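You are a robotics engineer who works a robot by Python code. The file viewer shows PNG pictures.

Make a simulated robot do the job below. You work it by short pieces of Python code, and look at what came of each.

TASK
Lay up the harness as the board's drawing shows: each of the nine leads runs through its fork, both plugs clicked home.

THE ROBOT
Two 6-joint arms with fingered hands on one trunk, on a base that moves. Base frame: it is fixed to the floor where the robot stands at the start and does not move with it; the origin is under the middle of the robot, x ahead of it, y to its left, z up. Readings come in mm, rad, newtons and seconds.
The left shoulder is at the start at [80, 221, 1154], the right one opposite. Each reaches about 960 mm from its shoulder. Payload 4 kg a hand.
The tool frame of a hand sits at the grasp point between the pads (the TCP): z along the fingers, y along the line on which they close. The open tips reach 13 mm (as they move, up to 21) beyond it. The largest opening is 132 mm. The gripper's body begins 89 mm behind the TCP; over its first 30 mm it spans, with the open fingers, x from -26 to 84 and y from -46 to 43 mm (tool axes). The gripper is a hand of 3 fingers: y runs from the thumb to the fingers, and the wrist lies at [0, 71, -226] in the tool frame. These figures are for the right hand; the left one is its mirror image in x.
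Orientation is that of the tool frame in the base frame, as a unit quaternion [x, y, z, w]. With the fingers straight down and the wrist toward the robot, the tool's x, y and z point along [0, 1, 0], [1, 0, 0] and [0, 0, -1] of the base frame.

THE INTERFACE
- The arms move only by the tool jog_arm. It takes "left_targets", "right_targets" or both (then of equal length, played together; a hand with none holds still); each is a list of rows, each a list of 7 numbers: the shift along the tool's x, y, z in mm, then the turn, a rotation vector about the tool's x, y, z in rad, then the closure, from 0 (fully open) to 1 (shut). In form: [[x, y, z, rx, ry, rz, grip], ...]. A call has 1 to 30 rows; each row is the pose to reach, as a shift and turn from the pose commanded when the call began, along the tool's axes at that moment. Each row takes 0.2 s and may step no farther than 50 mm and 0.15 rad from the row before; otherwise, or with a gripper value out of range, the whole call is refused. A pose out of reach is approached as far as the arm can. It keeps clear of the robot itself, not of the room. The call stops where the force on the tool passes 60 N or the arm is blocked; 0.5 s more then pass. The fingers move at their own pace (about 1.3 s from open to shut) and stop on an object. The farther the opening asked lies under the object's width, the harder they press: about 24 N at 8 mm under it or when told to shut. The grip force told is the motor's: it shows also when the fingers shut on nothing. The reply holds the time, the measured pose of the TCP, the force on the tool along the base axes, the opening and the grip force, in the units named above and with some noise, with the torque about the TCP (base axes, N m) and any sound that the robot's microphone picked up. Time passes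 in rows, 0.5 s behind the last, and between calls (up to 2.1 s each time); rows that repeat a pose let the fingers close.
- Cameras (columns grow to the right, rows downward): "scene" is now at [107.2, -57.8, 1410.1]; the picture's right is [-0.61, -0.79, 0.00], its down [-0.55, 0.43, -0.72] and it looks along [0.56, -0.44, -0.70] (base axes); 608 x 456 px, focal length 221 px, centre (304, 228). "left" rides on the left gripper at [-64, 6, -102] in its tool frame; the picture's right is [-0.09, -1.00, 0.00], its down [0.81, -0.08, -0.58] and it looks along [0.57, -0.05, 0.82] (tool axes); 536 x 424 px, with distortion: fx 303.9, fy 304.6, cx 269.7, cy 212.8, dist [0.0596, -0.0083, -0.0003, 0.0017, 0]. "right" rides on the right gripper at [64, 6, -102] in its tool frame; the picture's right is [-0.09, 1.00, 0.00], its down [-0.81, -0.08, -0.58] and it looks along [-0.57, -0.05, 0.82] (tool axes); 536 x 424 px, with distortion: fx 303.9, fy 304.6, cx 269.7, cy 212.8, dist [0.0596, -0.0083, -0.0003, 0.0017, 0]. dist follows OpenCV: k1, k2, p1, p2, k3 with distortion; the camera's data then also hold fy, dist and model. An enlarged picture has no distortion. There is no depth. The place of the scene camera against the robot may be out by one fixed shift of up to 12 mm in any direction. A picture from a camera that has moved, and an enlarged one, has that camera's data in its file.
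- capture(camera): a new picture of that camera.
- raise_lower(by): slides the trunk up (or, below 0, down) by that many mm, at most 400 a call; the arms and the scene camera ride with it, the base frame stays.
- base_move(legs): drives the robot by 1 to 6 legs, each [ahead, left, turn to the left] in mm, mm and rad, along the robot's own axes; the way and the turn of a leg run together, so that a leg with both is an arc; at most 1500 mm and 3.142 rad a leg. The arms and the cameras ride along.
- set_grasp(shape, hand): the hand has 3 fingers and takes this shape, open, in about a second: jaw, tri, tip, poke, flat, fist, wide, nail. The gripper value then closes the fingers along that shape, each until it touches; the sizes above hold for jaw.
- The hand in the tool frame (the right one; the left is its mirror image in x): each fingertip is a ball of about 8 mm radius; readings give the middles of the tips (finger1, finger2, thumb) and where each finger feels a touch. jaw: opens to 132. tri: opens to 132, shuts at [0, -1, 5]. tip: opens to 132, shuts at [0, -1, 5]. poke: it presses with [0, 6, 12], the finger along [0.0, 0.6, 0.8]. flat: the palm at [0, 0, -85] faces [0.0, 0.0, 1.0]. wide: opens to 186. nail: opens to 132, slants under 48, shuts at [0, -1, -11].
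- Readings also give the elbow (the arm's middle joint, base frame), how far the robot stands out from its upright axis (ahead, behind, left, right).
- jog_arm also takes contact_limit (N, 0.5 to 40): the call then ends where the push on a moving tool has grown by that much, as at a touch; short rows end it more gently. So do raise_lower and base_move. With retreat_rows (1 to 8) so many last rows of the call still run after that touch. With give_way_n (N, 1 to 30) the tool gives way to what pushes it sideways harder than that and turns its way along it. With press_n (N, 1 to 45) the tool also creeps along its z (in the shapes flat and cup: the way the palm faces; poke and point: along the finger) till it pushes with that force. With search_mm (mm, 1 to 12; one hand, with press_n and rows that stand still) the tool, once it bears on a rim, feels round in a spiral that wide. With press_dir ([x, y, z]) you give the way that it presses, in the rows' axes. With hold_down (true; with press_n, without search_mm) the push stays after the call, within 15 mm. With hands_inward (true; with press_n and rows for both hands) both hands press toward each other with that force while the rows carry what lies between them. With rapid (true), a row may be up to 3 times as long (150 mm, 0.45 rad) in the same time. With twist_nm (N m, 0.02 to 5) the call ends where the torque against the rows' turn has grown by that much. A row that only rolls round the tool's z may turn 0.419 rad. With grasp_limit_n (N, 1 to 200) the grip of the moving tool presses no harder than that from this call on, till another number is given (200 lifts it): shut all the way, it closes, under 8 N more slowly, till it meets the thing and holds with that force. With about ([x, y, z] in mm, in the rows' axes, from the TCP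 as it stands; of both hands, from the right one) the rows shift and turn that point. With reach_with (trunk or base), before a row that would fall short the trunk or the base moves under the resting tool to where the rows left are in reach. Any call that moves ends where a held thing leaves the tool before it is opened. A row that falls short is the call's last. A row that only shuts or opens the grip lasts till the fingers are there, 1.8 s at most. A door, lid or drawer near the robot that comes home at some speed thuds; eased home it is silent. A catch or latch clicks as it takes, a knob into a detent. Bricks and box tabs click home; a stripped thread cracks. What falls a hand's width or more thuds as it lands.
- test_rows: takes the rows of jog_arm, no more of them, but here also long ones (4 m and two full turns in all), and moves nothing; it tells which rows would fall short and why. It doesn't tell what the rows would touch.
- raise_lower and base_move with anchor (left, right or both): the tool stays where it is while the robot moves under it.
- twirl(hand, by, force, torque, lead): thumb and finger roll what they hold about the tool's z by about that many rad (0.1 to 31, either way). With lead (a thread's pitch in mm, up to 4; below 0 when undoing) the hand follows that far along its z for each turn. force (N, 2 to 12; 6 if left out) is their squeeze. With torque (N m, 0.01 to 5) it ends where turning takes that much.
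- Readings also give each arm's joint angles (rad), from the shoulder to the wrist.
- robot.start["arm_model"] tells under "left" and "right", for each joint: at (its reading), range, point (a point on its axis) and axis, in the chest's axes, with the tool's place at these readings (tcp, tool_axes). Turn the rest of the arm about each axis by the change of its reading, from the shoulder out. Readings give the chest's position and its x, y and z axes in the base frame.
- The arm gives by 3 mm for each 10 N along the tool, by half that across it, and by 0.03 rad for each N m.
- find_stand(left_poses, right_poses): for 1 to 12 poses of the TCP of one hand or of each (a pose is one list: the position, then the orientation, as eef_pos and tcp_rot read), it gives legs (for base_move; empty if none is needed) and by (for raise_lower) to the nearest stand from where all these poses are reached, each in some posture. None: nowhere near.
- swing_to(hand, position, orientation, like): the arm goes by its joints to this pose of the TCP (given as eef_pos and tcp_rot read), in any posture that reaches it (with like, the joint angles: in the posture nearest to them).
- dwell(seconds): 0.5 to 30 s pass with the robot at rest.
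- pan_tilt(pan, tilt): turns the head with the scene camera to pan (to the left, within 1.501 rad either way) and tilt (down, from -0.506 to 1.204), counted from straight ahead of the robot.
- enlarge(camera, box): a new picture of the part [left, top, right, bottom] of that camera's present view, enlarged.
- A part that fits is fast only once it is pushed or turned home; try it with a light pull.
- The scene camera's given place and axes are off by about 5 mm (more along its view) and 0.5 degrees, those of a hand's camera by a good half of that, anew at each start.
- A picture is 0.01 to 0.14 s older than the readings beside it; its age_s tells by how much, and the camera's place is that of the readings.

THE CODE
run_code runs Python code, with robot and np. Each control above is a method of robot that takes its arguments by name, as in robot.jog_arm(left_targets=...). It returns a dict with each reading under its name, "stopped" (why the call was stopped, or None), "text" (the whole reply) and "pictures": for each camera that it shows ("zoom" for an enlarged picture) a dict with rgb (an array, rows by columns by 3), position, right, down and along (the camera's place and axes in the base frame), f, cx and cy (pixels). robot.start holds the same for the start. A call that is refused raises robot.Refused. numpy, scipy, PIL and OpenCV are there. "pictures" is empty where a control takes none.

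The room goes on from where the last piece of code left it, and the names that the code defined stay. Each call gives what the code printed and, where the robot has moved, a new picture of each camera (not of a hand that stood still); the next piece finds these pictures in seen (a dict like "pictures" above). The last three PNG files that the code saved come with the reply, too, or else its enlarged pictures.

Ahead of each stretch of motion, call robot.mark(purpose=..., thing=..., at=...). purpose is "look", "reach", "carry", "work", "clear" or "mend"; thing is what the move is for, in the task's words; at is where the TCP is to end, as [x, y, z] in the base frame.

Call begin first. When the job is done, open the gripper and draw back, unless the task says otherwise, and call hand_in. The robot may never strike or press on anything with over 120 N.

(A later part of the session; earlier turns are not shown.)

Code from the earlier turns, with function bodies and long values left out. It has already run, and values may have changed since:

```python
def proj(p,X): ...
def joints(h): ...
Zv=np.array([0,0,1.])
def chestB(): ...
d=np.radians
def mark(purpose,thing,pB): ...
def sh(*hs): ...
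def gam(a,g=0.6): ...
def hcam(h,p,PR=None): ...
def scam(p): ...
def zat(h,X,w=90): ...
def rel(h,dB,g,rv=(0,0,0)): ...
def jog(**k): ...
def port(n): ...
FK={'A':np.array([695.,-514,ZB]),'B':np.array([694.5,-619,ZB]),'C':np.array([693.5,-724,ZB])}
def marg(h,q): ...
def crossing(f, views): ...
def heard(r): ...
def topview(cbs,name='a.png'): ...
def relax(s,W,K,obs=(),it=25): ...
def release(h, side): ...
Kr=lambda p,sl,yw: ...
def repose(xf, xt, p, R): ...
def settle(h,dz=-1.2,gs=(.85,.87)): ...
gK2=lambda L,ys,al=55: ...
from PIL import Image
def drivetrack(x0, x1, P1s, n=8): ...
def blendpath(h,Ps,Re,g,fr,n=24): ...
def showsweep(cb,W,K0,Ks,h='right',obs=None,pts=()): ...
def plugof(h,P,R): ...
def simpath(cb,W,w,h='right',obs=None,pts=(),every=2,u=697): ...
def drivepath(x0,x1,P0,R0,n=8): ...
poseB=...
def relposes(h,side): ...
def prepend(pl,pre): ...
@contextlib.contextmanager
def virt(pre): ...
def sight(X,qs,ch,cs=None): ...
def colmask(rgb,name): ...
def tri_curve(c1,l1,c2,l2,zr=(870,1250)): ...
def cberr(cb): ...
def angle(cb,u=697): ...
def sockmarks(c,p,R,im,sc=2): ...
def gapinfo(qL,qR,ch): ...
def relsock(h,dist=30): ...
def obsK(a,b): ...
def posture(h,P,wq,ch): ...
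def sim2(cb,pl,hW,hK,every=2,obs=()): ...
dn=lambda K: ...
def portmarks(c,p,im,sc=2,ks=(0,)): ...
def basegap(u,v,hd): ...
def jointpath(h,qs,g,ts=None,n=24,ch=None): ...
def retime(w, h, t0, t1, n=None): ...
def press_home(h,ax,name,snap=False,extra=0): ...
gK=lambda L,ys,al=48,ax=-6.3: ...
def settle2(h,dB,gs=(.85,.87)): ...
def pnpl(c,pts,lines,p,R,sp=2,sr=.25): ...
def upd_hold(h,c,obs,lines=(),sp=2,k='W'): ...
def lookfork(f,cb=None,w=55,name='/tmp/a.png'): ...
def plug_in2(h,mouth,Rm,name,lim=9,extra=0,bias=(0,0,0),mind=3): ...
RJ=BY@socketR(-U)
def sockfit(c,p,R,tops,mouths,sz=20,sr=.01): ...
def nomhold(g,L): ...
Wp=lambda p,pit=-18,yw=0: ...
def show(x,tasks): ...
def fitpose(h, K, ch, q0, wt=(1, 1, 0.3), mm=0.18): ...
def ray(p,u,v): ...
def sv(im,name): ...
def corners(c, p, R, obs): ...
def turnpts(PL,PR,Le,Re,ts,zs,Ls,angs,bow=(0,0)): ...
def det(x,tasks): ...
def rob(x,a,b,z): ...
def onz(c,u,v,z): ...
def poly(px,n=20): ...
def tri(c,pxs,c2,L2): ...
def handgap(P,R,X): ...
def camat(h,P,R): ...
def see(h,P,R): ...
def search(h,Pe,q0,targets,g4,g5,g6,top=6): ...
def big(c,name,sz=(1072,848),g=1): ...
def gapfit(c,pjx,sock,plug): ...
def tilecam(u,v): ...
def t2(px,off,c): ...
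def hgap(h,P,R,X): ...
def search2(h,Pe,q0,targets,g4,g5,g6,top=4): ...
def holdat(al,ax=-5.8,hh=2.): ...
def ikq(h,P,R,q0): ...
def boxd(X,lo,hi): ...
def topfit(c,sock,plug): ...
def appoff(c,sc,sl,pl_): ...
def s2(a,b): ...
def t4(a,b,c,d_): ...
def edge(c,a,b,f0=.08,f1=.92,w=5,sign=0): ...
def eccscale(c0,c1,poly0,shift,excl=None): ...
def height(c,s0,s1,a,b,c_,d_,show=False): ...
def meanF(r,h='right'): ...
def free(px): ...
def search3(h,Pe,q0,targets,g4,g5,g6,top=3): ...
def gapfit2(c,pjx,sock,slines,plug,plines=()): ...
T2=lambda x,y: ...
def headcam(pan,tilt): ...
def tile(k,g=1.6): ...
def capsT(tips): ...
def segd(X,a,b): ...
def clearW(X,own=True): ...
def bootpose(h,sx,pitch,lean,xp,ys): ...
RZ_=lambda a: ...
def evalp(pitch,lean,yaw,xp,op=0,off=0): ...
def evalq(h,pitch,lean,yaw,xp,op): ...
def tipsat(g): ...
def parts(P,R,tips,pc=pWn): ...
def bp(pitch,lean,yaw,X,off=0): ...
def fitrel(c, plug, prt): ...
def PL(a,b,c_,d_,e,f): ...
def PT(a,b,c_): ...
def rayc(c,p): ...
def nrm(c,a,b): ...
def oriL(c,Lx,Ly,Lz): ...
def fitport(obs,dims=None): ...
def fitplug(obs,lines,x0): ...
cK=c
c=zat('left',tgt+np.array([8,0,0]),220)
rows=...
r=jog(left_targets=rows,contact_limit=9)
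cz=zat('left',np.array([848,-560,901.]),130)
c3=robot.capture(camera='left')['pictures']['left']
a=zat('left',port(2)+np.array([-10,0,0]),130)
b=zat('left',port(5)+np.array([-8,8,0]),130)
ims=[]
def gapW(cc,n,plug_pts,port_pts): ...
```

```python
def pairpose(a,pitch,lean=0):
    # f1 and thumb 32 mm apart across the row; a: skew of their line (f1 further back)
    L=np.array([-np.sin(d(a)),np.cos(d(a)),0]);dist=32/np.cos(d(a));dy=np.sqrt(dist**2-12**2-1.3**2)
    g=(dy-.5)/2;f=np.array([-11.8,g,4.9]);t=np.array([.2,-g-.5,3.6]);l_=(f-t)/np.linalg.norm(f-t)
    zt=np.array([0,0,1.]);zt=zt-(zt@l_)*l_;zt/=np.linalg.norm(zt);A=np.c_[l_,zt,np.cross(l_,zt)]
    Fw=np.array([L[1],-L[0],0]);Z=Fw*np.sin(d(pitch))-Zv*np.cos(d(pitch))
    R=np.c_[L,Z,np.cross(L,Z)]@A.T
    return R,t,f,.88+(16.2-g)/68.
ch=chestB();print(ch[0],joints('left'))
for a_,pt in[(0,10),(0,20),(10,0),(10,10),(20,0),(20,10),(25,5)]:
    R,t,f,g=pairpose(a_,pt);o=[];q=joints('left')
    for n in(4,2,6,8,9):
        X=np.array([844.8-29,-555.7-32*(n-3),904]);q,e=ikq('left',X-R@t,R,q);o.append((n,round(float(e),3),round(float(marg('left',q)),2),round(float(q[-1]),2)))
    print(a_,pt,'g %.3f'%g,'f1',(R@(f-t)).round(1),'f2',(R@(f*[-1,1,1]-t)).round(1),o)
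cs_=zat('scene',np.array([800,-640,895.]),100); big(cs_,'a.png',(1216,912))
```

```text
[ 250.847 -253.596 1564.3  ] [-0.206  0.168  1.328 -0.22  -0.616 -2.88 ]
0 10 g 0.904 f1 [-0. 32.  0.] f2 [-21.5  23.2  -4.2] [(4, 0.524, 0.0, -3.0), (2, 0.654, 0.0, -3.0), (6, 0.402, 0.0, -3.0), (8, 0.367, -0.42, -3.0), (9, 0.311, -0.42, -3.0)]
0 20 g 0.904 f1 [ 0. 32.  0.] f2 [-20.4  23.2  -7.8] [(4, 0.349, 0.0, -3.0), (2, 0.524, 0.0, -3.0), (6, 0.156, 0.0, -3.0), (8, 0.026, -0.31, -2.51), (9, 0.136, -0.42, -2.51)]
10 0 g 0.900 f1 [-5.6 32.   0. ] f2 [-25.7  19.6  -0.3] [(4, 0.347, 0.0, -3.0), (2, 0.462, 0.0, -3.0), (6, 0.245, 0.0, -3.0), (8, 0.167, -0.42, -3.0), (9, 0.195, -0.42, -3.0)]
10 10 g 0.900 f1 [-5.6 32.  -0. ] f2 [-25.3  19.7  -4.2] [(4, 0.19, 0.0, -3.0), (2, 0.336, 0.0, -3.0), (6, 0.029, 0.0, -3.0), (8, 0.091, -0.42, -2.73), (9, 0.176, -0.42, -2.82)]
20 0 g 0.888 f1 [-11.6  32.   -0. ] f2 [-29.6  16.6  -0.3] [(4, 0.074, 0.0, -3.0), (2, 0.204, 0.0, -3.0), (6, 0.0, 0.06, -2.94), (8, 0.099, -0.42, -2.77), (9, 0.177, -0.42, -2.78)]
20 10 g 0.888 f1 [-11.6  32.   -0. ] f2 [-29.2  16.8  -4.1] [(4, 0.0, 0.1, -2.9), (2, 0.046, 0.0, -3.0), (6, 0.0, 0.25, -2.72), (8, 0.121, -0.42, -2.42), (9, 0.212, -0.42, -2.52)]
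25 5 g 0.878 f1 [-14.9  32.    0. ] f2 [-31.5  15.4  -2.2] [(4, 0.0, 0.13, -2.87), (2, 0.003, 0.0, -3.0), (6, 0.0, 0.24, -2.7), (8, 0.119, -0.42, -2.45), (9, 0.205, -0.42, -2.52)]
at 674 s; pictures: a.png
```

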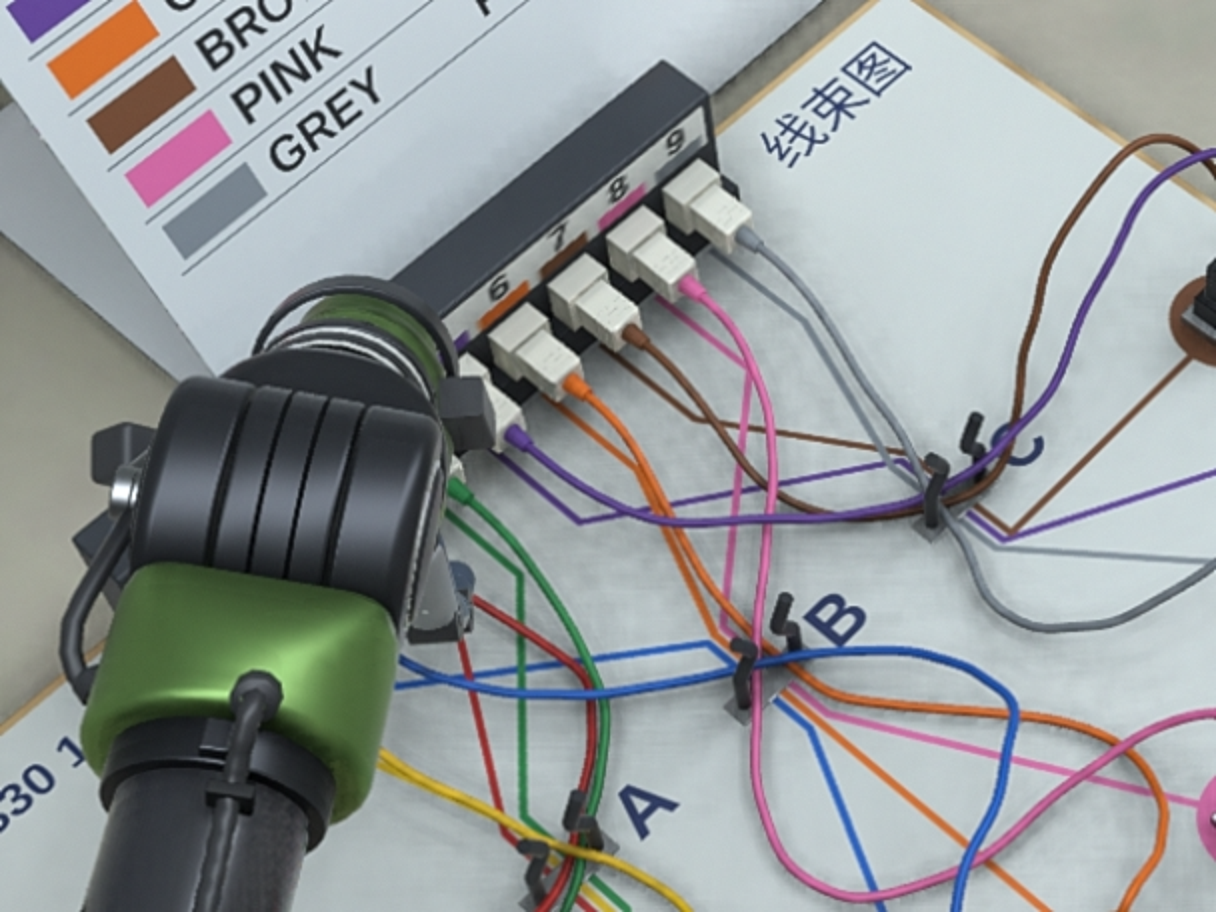

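```python
pics={}
def scan(nm,v,dep=0):
    if isinstance(v,dict):
        if 'rgb' in v and 'position' in v:
            if id(v['rgb']) not in [id(x['rgb']) for x in pics.values()]: pics[nm]=v
        elif dep<3:
            for k,w in list(v.items())[:60]: scan(nm+'.'+str(k),w,dep+1)
    elif isinstance(v,(list,tuple)) and dep<3 and len(v)<60:
        for k,w in enumerate(v): scan(nm+'[%d]'%k,w,dep+1)
for k,v in list(globals().items()):
    if not k.startswith('_') and k not in('pics','obs','ob'): scan(k,v)
print(len(pics))
for k,v in pics.items():
    try:
        u=proj({**v,'dist':None},port(3)+np.array([-12,0,0]));Hh,Ww=v['rgb'].shape[:2]
        dd=np.linalg.norm(port(3)-v['position'])
        print(k,np.round(v['position']),'f %.0f'%v['f'],'P3' if 0<u[0]<Ww and 0<u[1]<Hh else '','px/mm %.1f'%(v['f']/dd))
    except Exception as e: print(k,e)
```

```text
142
seen.scene [ 213. -414. 1801.] f 221 P3 px/mm 0.2
seen.right [ 230. -609. 1048.] f 304  px/mm 0.5
seen.left [ 649. -719. 1030.] f 304  px/mm 1.0
s.pictures.scene [ 107.  -58. 1410.] f 221 P3 px/mm 0.2
s.pictures.right [ 243. -277. 1325.] f 304  px/mm 0.4
s.pictures.left [536. 320. 674.] f 304  px/mm 0.3
v[0] [ 530. -694. 1017.] f 1253  px/mm 3.3
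b [ 834. -491. 1031.] f 1252  px/mm 8.5
z1 [ 107.  -58. 1410.] f 631 P3 px/mm 0.6
z2 [ 107.  -58. 1410.] f 561  px/mm 0.5
z3 [ 243. -277. 1325.] f 520  px/mm 0.7
a [ 834. -491. 1031.] f 1267  px/mm 8.6
z [ 834. -491. 1031.] f 1646  px/mm 11.1
c [ 843. -496.  998.] f 744 P3 px/mm 6.4
sA [ 261. -334. 1680.] f 1122  px/mm 1.1
sB [ 261. -334. 1680.] f 748  px/mm 0.7
sC [ 261. -334. 1680.] f 1329  px/mm 1.3
lA [ 682. -104. 1156.] f 1825  px/mm 3.3
lB [ 682. -104. 1156.] f 1834  px/mm 3.3
lC [ 682. -104. 1156.] f 1470  px/mm 2.7
lD [ 682. -104. 1156.] f 1839  px/mm 3.4
sD [ 261. -334. 1680.] f 1329  px/mm 1.3
sE [ 261. -334. 1680.] f 1329  px/mm 1.3
sF [ 261. -334. 1680.] f 1329 P3 px/mm 1.3
sG [ 261. -334. 1680.] f 1329  px/mm 1.3
zo [ 261. -334. 1680.] f 3366  px/mm 3.3
zo2 [ 261. -334. 1680.] f 3366  px/mm 3.3
lE [ 682. -104. 1156.] f 1721  px/mm 3.1
lF [ 682. -104. 1156.] f 1719  px/mm 3.1
cE [ 840. -496. 1000.] f 821 P3 px/mm 6.9
cD [ 840. -497. 1002.] f 821 P3 px/mm 6.9
h1 [ 261. -334. 1680.] f 3543  px/mm 3.5
f1 [ 261. -334. 1680.] f 1442  px/mm 1.4
mA [ 824. -557. 1068.] f 1808  px/mm 10.5
mB [ 824. -557. 1068.] f 1824  px/mm 10.6
mC [ 824. -557. 1068.] f 1826  px/mm 10.6
mD [ 824. -557. 1068.] f 1858  px/mm 10.8
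L1 [ 824. -557. 1068.] f 304 P3 px/mm 1.8
t1 [ 824. -557. 1068.] f 692  px/mm 4.0
R1p [ 504. -466. 1036.] f 304  px/mm 0.8
tzL [ 824. -557. 1066.] f 815 P3 px/mm 4.8
tzR [ 504. -466. 1036.] f 816  px/mm 2.1
cA [ 845. -495. 1003.] f 820 P3 px/mm 6.8
cB [ 844. -495. 1004.] f 821 P3 px/mm 6.8
cC [ 843. -496. 1003.] f 816 P3 px/mm 6.8
rA [ 619. -292. 1037.] f 1817  px/mm 4.8
rB [ 619. -292. 1037.] f 1851  px/mm 4.9
rC [ 619. -292. 1037.] f 1515  px/mm 4.0
rD [ 619. -292. 1037.] f 1820  px/mm 4.8
cL [ 845. -496. 1000.] f 743 P3 px/mm 6.3
cR [ 305. -427. 1132.] f 304  px/mm 0.5
sz [ 348. -242. 1680.] f 3366  px/mm 3.4
sz2 [ 348. -242. 1680.] f 3366  px/mm 3.4
cR2 [ 474. -227. 1801.] f 706 P3 px/mm 0.7
cL2 [ 565. -507.  981.] f 2038  px/mm 6.6
cP [ 409. -395. 1128.] f 2566  px/mm 4.9
fB [ 678. -323. 1168.] f 1491  px/mm 3.8
fS [ 349. -243. 1776.] f 2970  px/mm 2.8
cb [ 836. -492. 1001.] f 1630  px/mm 13.5
sJ [ 347. -245. 1776.] f 3543  px/mm 3.3
sJ2 [ 347. -245. 1776.] f 3543  px/mm 3.3
cz [ 834. -491. 1031.] f 1262 P3 px/mm 8.5
c1 [ 326. -332. 1801.] f 2693 P3 px/mm 2.5
cH [ 829. -493.  999.] f 747 P3 px/mm 6.2
cB1 [ 359. -808. 1776.] f 1346  px/mm 1.3
c2 [ 326. -333. 1801.] f 673 P3 px/mm 0.6
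cW [ 765. -456. 1002.] f 1080  px/mm 6.4
cK [ 846. -496. 1000.] f 743 P3 px/mm 6.3
cr [ 443. -543. 1116.] f 692  px/mm 1.5
cS [ 568. -401. 1034.] f 1253  px/mm 3.5
cO [ 409. -395. 1128.] f 2550  px/mm 4.8
cJ [ 842. -496. 1000.] f 744 P3 px/mm 6.3
cJ2 [ 561. -881. 1036.] f 1252  px/mm 2.7
cK0 [1004. -167.  918.] f 1362  px/mm 3.3
c8 [ 466. -822. 1066.] f 2335  px/mm 4.6
cS1 [ 188. -738. 1702.] f 1795  px/mm 1.7
cS2 [ 562. -369. 1031.] f 1251  px/mm 3.4
cG [ 831. -494. 1000.] f 747 P3 px/mm 6.2
c1_ [ 547. -882. 1153.] f 2185  px/mm 4.2
c2_ [ 784. -377. 1097.] f 2752  px/mm 10.0
c3_ [ 547. -882. 1153.] f 2200  px/mm 4.3
c4_ [ 194. -826. 1805.] f 3543  px/mm 3.1
c3 [ 649. -719. 1030.] f 304  px/mm 1.0
cG1 [ 354. -365. 1805.] f 1036  px/mm 1.0
cR1 [ 324. -352. 1758.] f 1122 P3 px/mm 1.1
c4 [ 490. -586. 1125.] f 2356  px/mm 5.4
cF [ 837. -495. 1000.] f 746 P3 px/mm 6.3
cS3 [ 562. -369. 1031.] f 1251  px/mm 3.4
cS4 [ 563. -369. 1022.] f 1253  px/mm 3.4
cl [ 635. -619. 1130.] f 304 P3 px/mm 0.9
cA2 [ 416. -315. 1130.] f 1653  px/mm 3.0
cB2 [ 416. -315. 1130.] f 1837  px/mm 3.3
cC2 [ 416. -315. 1130.] f 1816  px/mm 3.3
cBs [ 326. -332. 1801.] f 3543  px/mm 3.3
cCs [ 326. -332. 1801.] f 3543  px/mm 3.3
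c0 [ 325. -331. 1801.] f 221 P3 px/mm 0.2
cY [ 416. -315. 1130.] f 3266  px/mm 5.9
cRd [ 416. -315. 1130.] f 3276  px/mm 5.9
cs_ [ 325. -332. 1801.] f 1346 P3 px/mm 1.3
cRf [ 409. -395. 1128.] f 722  px/mm 1.4
cSf [ 325. -332. 1801.] f 1683  px/mm 1.6
cM [ 514. -697. 1039.] f 1257  px/mm 3.2
cM2 [ 574. -373. 1026.] f 1252  px/mm 3.5
cM3 [ 532. -697. 1023.] f 1253  px/mm 3.3
cM4 [ 532. -695. 1022.] f 1254  px/mm 3.3
cM5 [ 533. -695. 1018.] f 1252  px/mm 3.4
cs5 [ 325. -329. 1802.] f 3543  px/mm 3.3
cM6 [ 532. -695. 1020.] f 1254  px/mm 3.3
cM7 [ 533. -696. 1024.] f 1253  px/mm 3.3
cM8 [ 532. -694. 1031.] f 1254  px/mm 3.3
cM9 [ 613. -369. 1032.] f 1254  px/mm 3.7
cN [ 531. -692. 1017.] f 1254  px/mm 3.4
cN2 [ 534. -695. 1023.] f 1259  px/mm 3.4
cN3 [ 533. -695. 1023.] f 1253  px/mm 3.3
cY2 [ 409. -395. 1128.] f 2972  px/mm 5.6
cBl [ 409. -395. 1128.] f 2542  px/mm 4.8
cs7 [ 325. -332. 1801.] f 3543  px/mm 3.3
cs8 [ 325. -332. 1801.] f 3543  px/mm 3.3
cs9 [ 325. -332. 1801.] f 3543  px/mm 3.3
cs4 [ 325. -332. 1801.] f 3543  px/mm 3.3
cN2b [ 534. -695. 1023.] f 1259  px/mm 3.4
cN4 [ 533. -696. 1020.] f 1253  px/mm 3.4
cB4 [ 533. -696. 1020.] f 1275  px/mm 3.4
cN5 [ 532. -695. 1020.] f 1259  px/mm 3.4
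cN7 [ 533. -694. 1020.] f 1254  px/mm 3.4
cO1 [ 532. -693. 1016.] f 1254  px/mm 3.4
cO2 [ 530. -694. 1018.] f 1254  px/mm 3.3
cO3 [ 531. -695. 1023.] f 1254  px/mm 3.3
cO4 [ 532. -696. 1021.] f 1259  px/mm 3.4
cO5 [ 533. -697. 1022.] f 1258  px/mm 3.4
cPu [ 398. -514. 1044.] f 4086  px/mm 8.4
cPk [ 398. -514. 1044.] f 2562  px/mm 5.3
CW.1 [ 791. -548. 1093.] f 1834  px/mm 9.0
CW.2 [ 791. -548. 1093.] f 1832  px/mm 8.9
CW.3 [ 791. -548. 1093.] f 1830 P3 px/mm 8.9
CW.4 [ 791. -548. 1093.] f 1822  px/mm 8.9
CW.5 [ 791. -548. 1093.] f 1822  px/mm 8.9
CW.6 [ 791. -548. 1093.] f 1810  px/mm 8.8
CW.7 [ 791. -548. 1093.] f 1830  px/mm 8.9
CW.8 [ 791. -548. 1093.] f 1832  px/mm 8.9
CW.9 [ 791. -548. 1093.] f 1837  px/mm 9.0
cI [ 836. -492. 1001.] f 745 P3 px/mm 6.2
at 674 s; pictures: none, as the robot has not moved
```

```python
from PIL import ImageDraw
def sheet(names,fn,cols=3,g=.55):
    T=[]
    for k in names:
        im=Image.fromarray(gam(pics[k]['rgb'],g)).resize((536,424));ImageDraw.Draw(im).text((6,6),k,fill=(255,0,0));T.append(np.array(im))
    while len(T)%cols: T.append(np.zeros_like(T[0]))
    Image.fromarray(np.vstack([np.hstack(T[i:i+cols]) for i in range(0,len(T),cols)])).save(fn)
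sheet(['cY','cRd','cY2','cBl','cP','cO'],'a.png')
sheet(['cPu','cPk','c8','c4','cM','cO5'],'b.png')
```

```text
at 674 s; pictures: a.png, b.png
```

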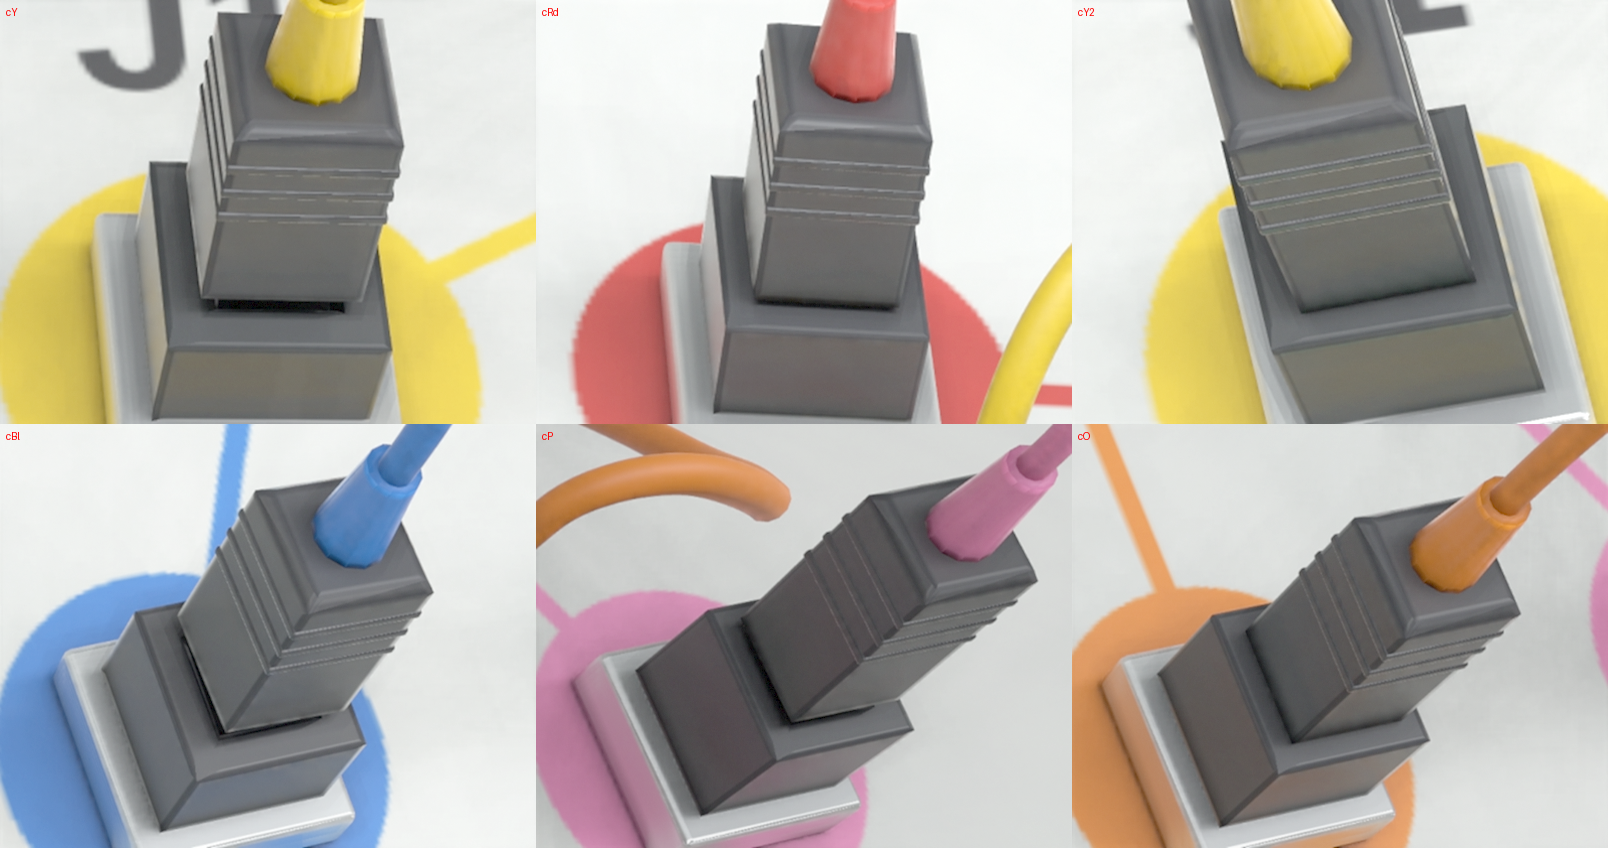

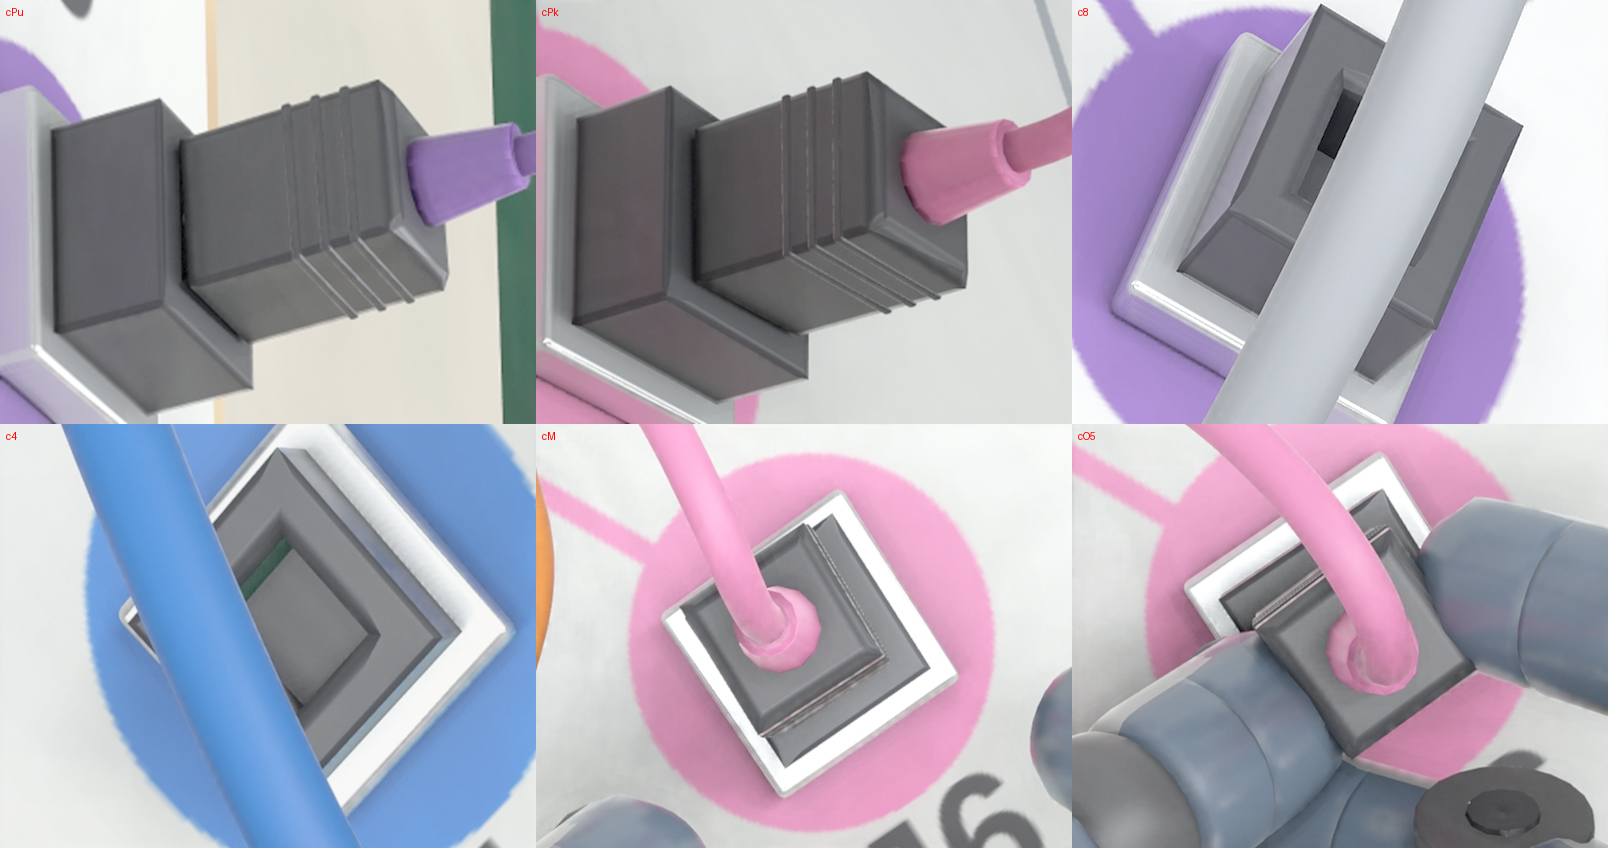

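```python
for k,fn in(('cY','a.png'),('cBl','b.png'),('cP','c.png')): big(pics[k],fn,g=.5)
print(RJ if 'RJ' in globals() else None)
```

```text
[[ 0.    -0.008 -1.   ]
 [ 0.    -1.     0.008]
 [-1.     0.     0.   ]]
at 674 s; pictures: a.png, b.png, c.png
```

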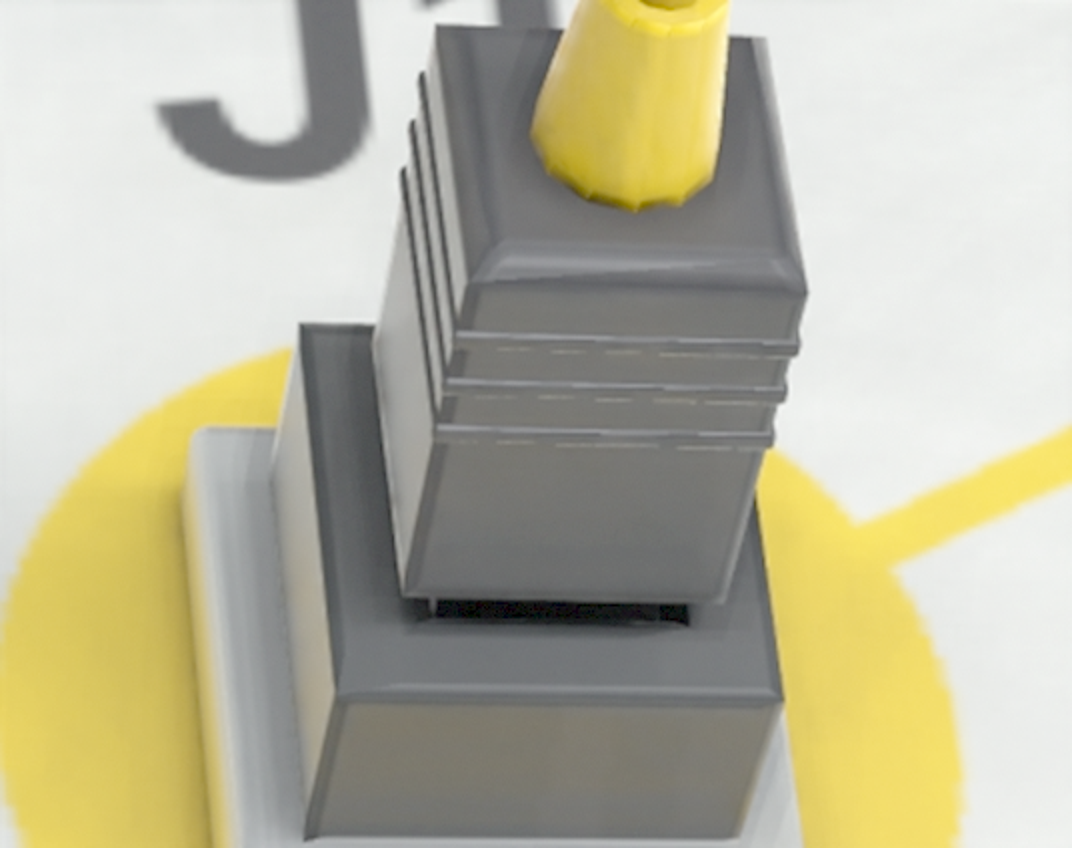

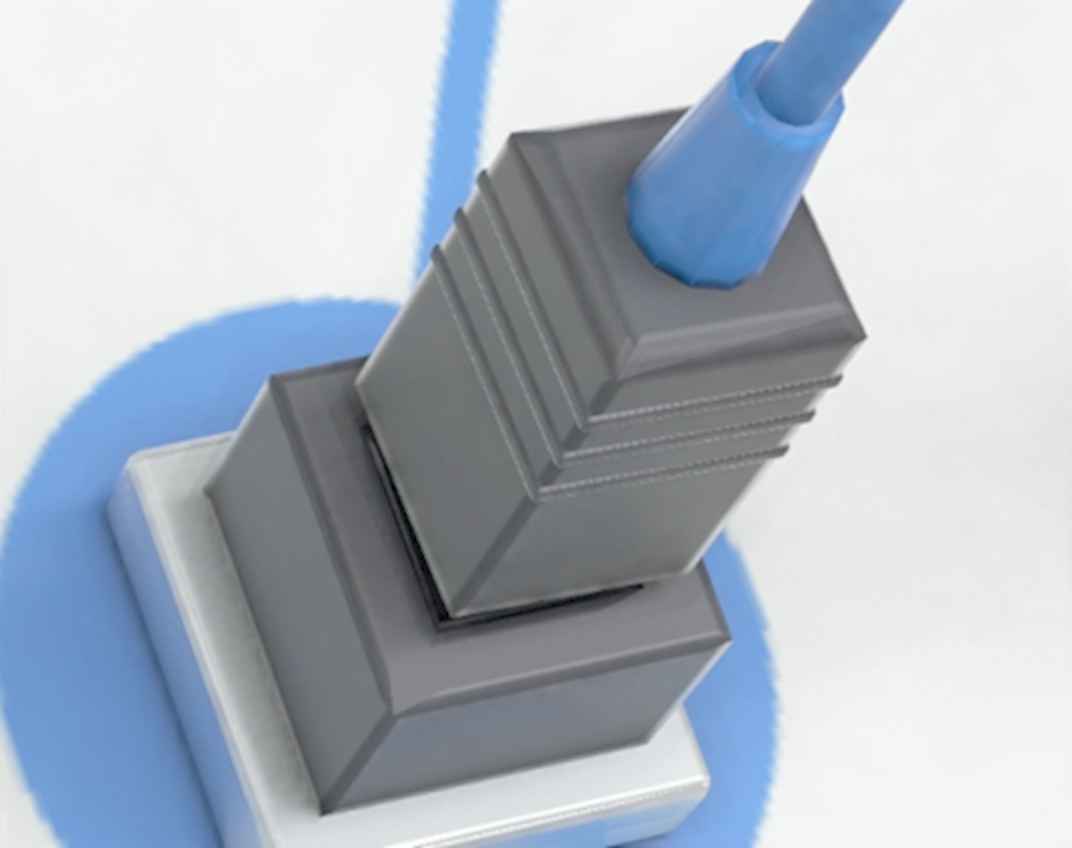

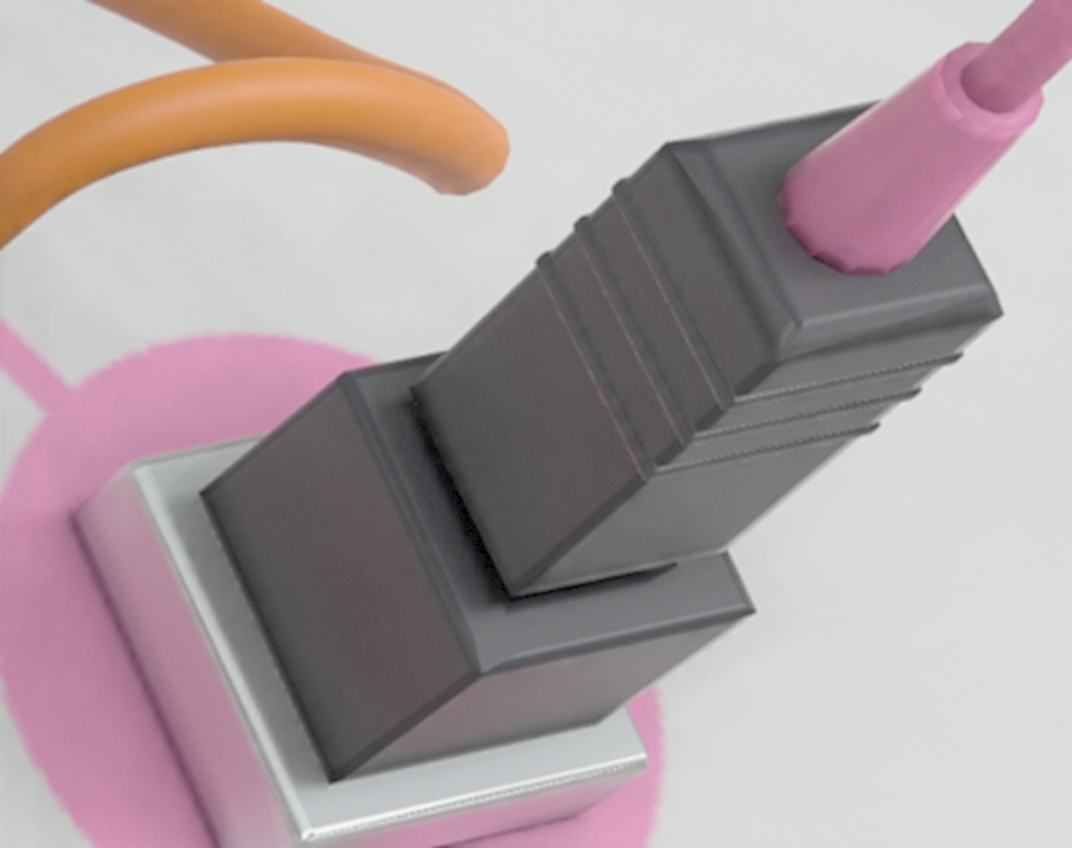

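```python
def lean(nm,cc,pl_,so_):
    A=oriL(cc,*pl_);B=oriL(cc,*so_);print(nm,'plug',A,'socket',B,'diff',(A[0]-B[0]).round(1))
lean('yellow',pics['cY'],([((403,595),(373,343)),((468,290),(437,26)),((806,293),(766,40))],[((403,595),(722,602)),((468,286),(806,293)),((437,26),(766,40))],[((373,343),(437,26)),((722,602),(806,293)),((403,595),(468,290))]),
  ([((337,698),(300,325)),((783,699),(756,490)),((304,838),(272,463))],[((337,698),(783,699)),((304,838),(738,836))],[((337,698),(304,838)),((783,699),(738,836)),((300,325),(272,463))]))
lean('blue',pics['cBl'],([((452,615),(356,384)),((612,382),(511,134)),((867,337),(805,200))],[((452,615),(692,571)),((612,382),(867,337)),((511,134),(690,106))],[((356,384),(511,134)),((692,571),(867,337)),((452,615),(612,382))]),
  ([((391,714),(271,378)),((322,814),(205,491)),((732,641),(702,563))],[((391,714),(732,641)),((322,814),(648,742)),((271,378),(366,356))],[((391,714),(322,814)),((732,641),(648,742)),((271,378),(205,491))]))
lean('pink',pics['cP'],([((514,594),(411,390)),((778,362),(665,143)),((1002,313),(955,217))],[((514,594),(725,550)),((778,362),(1002,313)),((665,143),(875,101))],[((411,390),(665,143)),((725,550),(1002,313)),((514,594),(778,362))]),
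  ([((480,672),(342,373)),((333,781),(200,494)),((755,610),(727,551))],[((480,672),(755,610)),((333,781),(597,721)),((342,373),(443,352))],[((480,672),(333,781)),((755,610),(597,721)),((342,373),(200,494))]))
big(pics['cPu'],'a.png',g=.5)
```

```text
yellow plug (array([-0.1,  3.2, -0.8]), np.float64(0.48)) socket (array([-0.8, -2.3, -0.3]), np.float64(0.38)) diff [ 0.7  5.5 -0.5]
blue plug (array([ 3.2,  3.7, -0.6]), np.float64(0.75)) socket (array([-1. , -0.1, -0.5]), np.float64(0.98)) diff [ 4.2  3.8 -0.1]
pink plug (array([-5. ,  3.2, -2.9]), np.float64(0.96)) socket (array([-0.8,  0.2, -0.6]), np.float64(0.34)) diff [-4.2  3.  -2.3]
at 674 s; pictures: a.png
```

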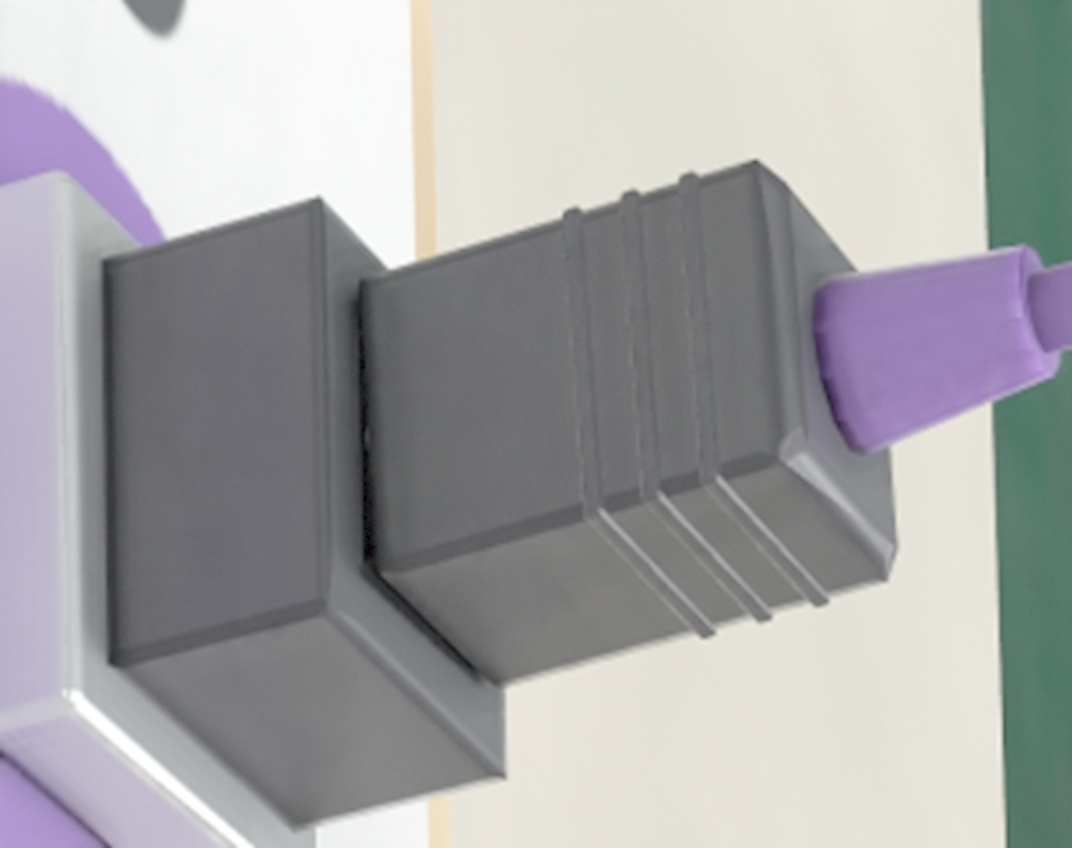

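```python
cc=pics['cPu'];print(cc['position'],cc['right'].round(2),cc['down'].round(2),cc['along'].round(2))
for a_,b_ in(((0,0,0),(10,0,0)),((0,0,0),(0,10,0)),((0,0,0),(0,0,10))):
    J8=np.array([596,-865,885.]);print(b_,((proj({**cc,'dist':None},J8+b_)-proj({**cc,'dist':None},J8+a_))*2).round())
big(pics['cRd'],'a.png',g=.5)
big(pics['cO'],'b.png',g=.5)
big(pics['cPk'],'c.png',g=.5)
```

```text
[ 398.255 -513.629 1044.321] [-0.02 -0.47  0.88] [-0.99 -0.1  -0.07] [ 0.12 -0.88 -0.47]
(10, 0, 0) [  -5. -190.]
(0, 10, 0) [-87. -87.]
(0, 0, 10) [185. -50.]
at 674 s; pictures: a.png, b.png, c.png
```

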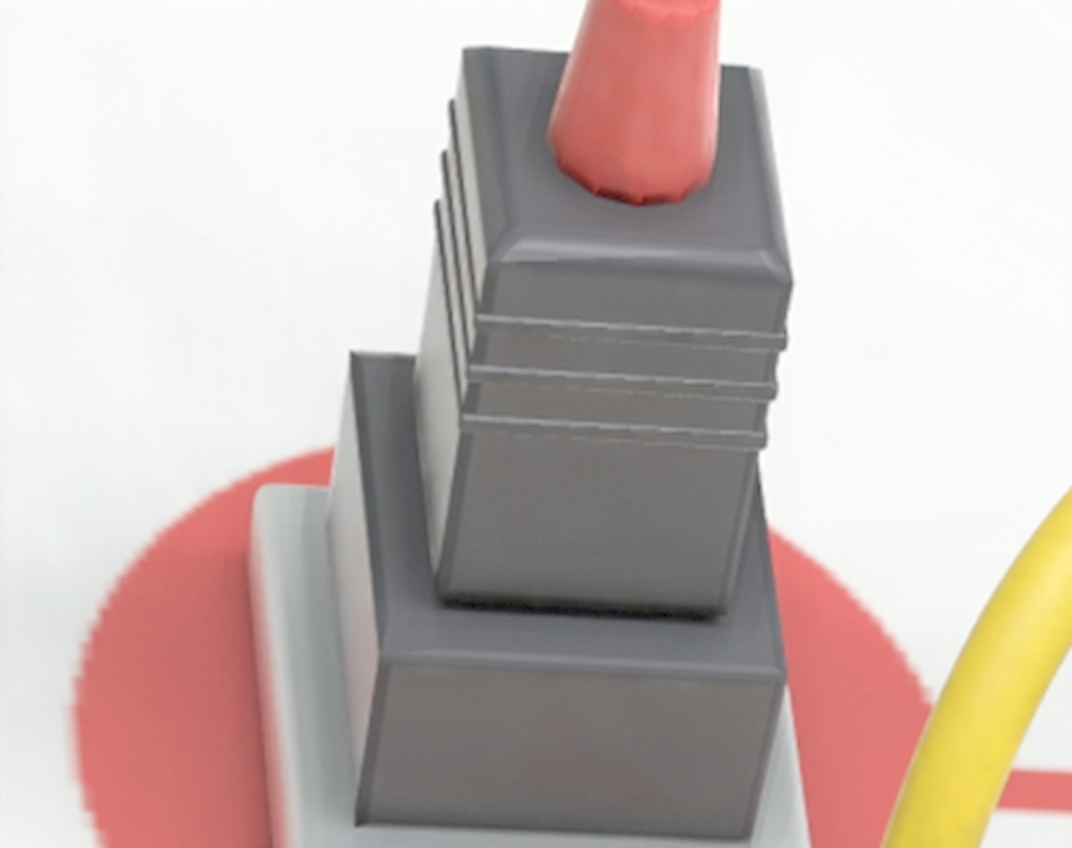

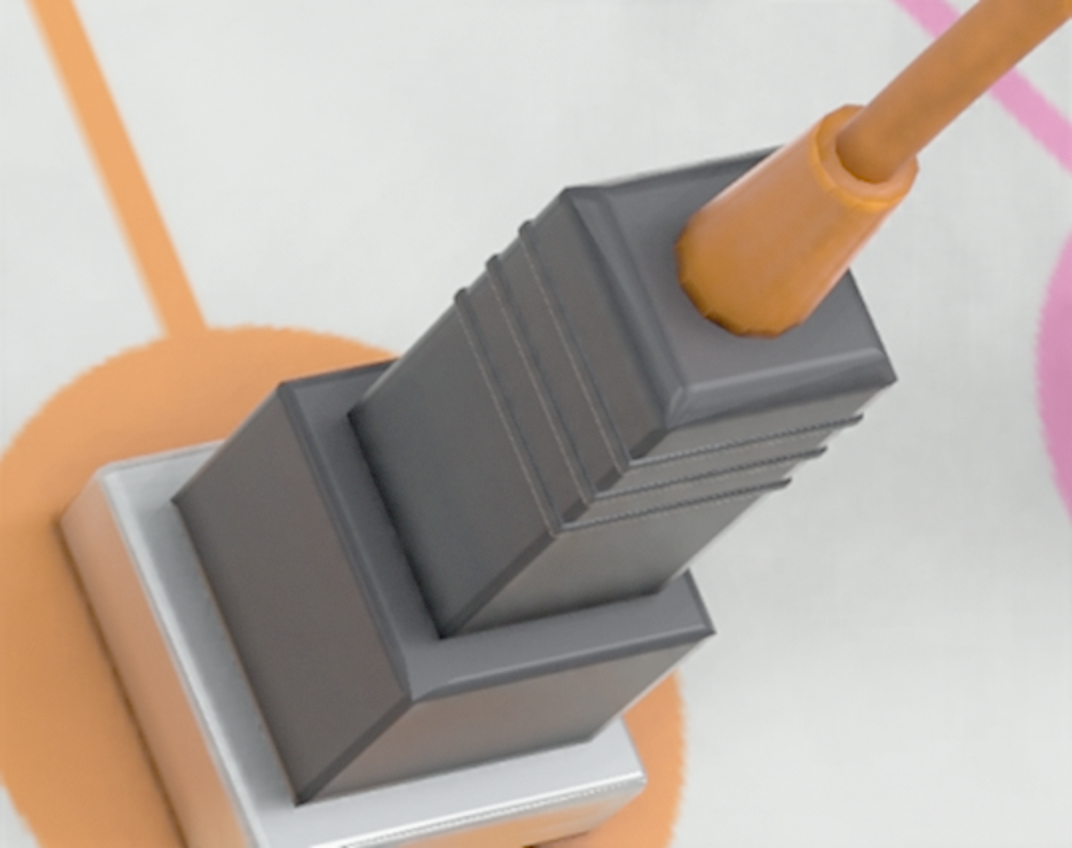

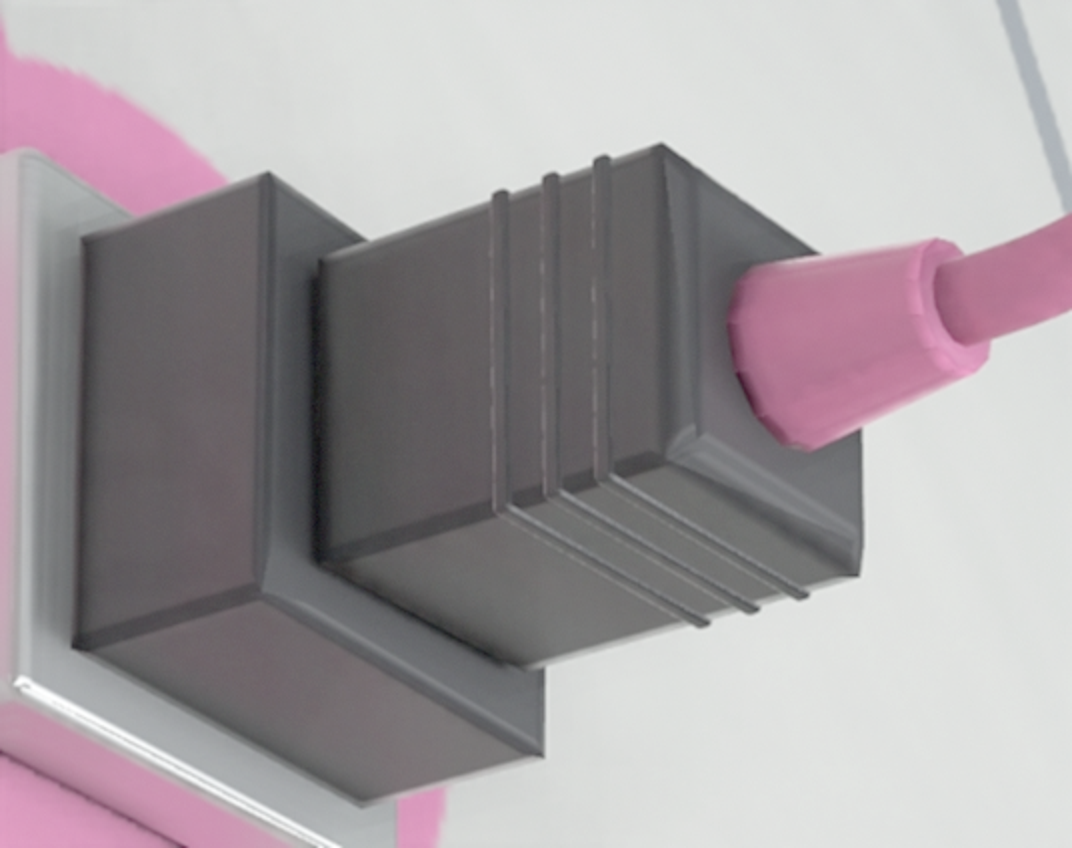

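```python
lean('purple',pics['cPu'],([((362,280),(374,568)),((572,212),(592,512)),((630,193),(651,495)),((688,175),(710,478))],[((376,570),(492,690)),((600,510),(713,635)),((659,494),(770,618)),((718,477),(827,602))],[((362,280),(756,161)),((492,690),(888,578)),((380,565),(778,458))]),
  ([((104,262),(110,664)),((320,198),(326,608)),((504,690),(505,776))],[((110,664),(295,828)),((328,610),(505,776)),((320,198),(388,268))],[((104,262),(320,198)),((295,828),(505,776)),((110,664),(326,608))]))
lean('red',pics['cRd'],([((439,598),(415,370)),((488,270),(464,48)),((792,285),(762,70))],[((439,598),(728,612)),((466,418),(764,436)),((478,318),(786,337)),((464,46),(762,68))],[((415,370),(464,48)),((733,605),(792,285)),((439,598),(488,270))]),
  ([((381,660),(350,352)),((785,676),(760,480)),((355,825),(330,520))],[((381,660),(785,676)),((355,825),(752,840))],[((381,660),(355,825)),((785,676),(752,840)),((350,352),(330,520))]))
lean('orange',pics['cO'],([((441,637),(348,413)),((666,428),(564,188)),((897,379),(850,270))],[((441,637),(660,591)),((666,428),(897,379)),((564,188),(778,148))],[((348,413),(564,188)),((660,591),(897,379)),((441,637),(666,428))]),
  ([((410,698),(279,383)),((297,804),(171,499)),((716,632),(689,571))],[((410,698),(716,632)),((297,804),(591,739)),((279,383),(395,359))],[((410,698),(297,804)),((716,632),(591,739)),((279,383),(171,499))]))
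lean('pink now',pics['cPk'],([((320,260),(319,562)),((500,192),(498,510)),((551,174),(549,494)),((602,157),(600,478))],[((320,563),(515,672)),((507,507),(708,624)),((560,491),(758,610)),((610,476),(807,595))],[((320,260),(662,143)),((515,672),(860,575)),((324,560),(664,458))]),
  ([((82,238),(72,648)),((268,172),(260,590)),((546,668),(544,755))],[((72,648),(360,806)),((262,592),(544,755)),((268,172),(366,241))],[((82,238),(268,172)),((360,806),(544,755)),((72,648),(260,590))]))
for i,(nm,J) in enumerate((('J7',(520,-836)),('J8',(596,-865)),('J9',(671,-864)))):
    for h in('left','right','scene'):
        cc=robot.capture(camera=h)['pictures'][h];cc=dict(scam(cc) if h=='scene' else hcam(h,cc));cc['dist']=None
        X=np.array([*J,895.]);print(nm,h,proj(cc,X).round(),'dist %.0f'%np.linalg.norm(X-cc['position']))
```

```text
purple plug (array([1.5, 1.8, 0.4]), np.float64(0.92)) socket (array([-0.7, -0.3, -0.7]), np.float64(0.28)) diff [2.2 2.1 1.1]
red plug (array([-0.4,  1.4, -0.9]), np.float64(0.64)) socket (array([-0.9, -0.9, -0.6]), np.float64(0.82)) diff [ 0.5  2.3 -0.3]
orange plug (array([-0.4,  0.2, -0.9]), np.float64(0.35)) socket (array([-0.1,  0.4, -0.6]), np.float64(0.33)) diff [-0.3 -0.2 -0.3]
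pink now plug (array([-1.3, -0.8,  1. ]), np.float64(0.4)) socket (array([-0.5, -0.1, -0.8]), np.float64(0.42)) diff [-0.8 -0.7  1.8]
J7 left [220. 465.] dist 485
J7 right [286. 147.] dist 376
J7 scene [343. 241.] dist 1055
J8 left [283. 442.] dist 463
J8 right [294.  97.] dist 430
J8 scene [334. 228.] dist 1086
J9 left [333. 415.] dist 429
J9 right [292.  44.] dist 469
J9 scene [322. 220.] dist 1106
at 674 s; pictures: none, as the robot has not moved
```

```python
XJ=np.array([625,-865,940.])
uR=zat('right',XJ,130); big(uR,'a.png',g=.8)
uS=zat('scene',XJ,50); big(uS,'b.png',(1216,912),g=.8)
uL=zat('left',XJ,130); big(uL,'c.png',g=.8)
for u_ in(uR,uS,uL): print(u_['position'].round(),[(proj(u_,np.array([596,-865,917.])+v)*2).round() for v in([0,0,0],[0,0,30],[30,0,30],[0,30,30])])
```

```text
[ 398. -513. 1043.] [array([408., 624.]), array([600., 572.]), array([591., 383.]), array([536., 473.])]
[ 325. -332. 1801.] [array([719., 613.]), array([737., 528.]), array([614., 445.]), array([644., 626.])]
[ 834. -491. 1031.] [array([ 326., 1219.]), array([ 382., 1505.]), array([ 570., 1415.]), array([ 245., 1491.])]
at 674 s; pictures: a.png, b.png, c.png
```

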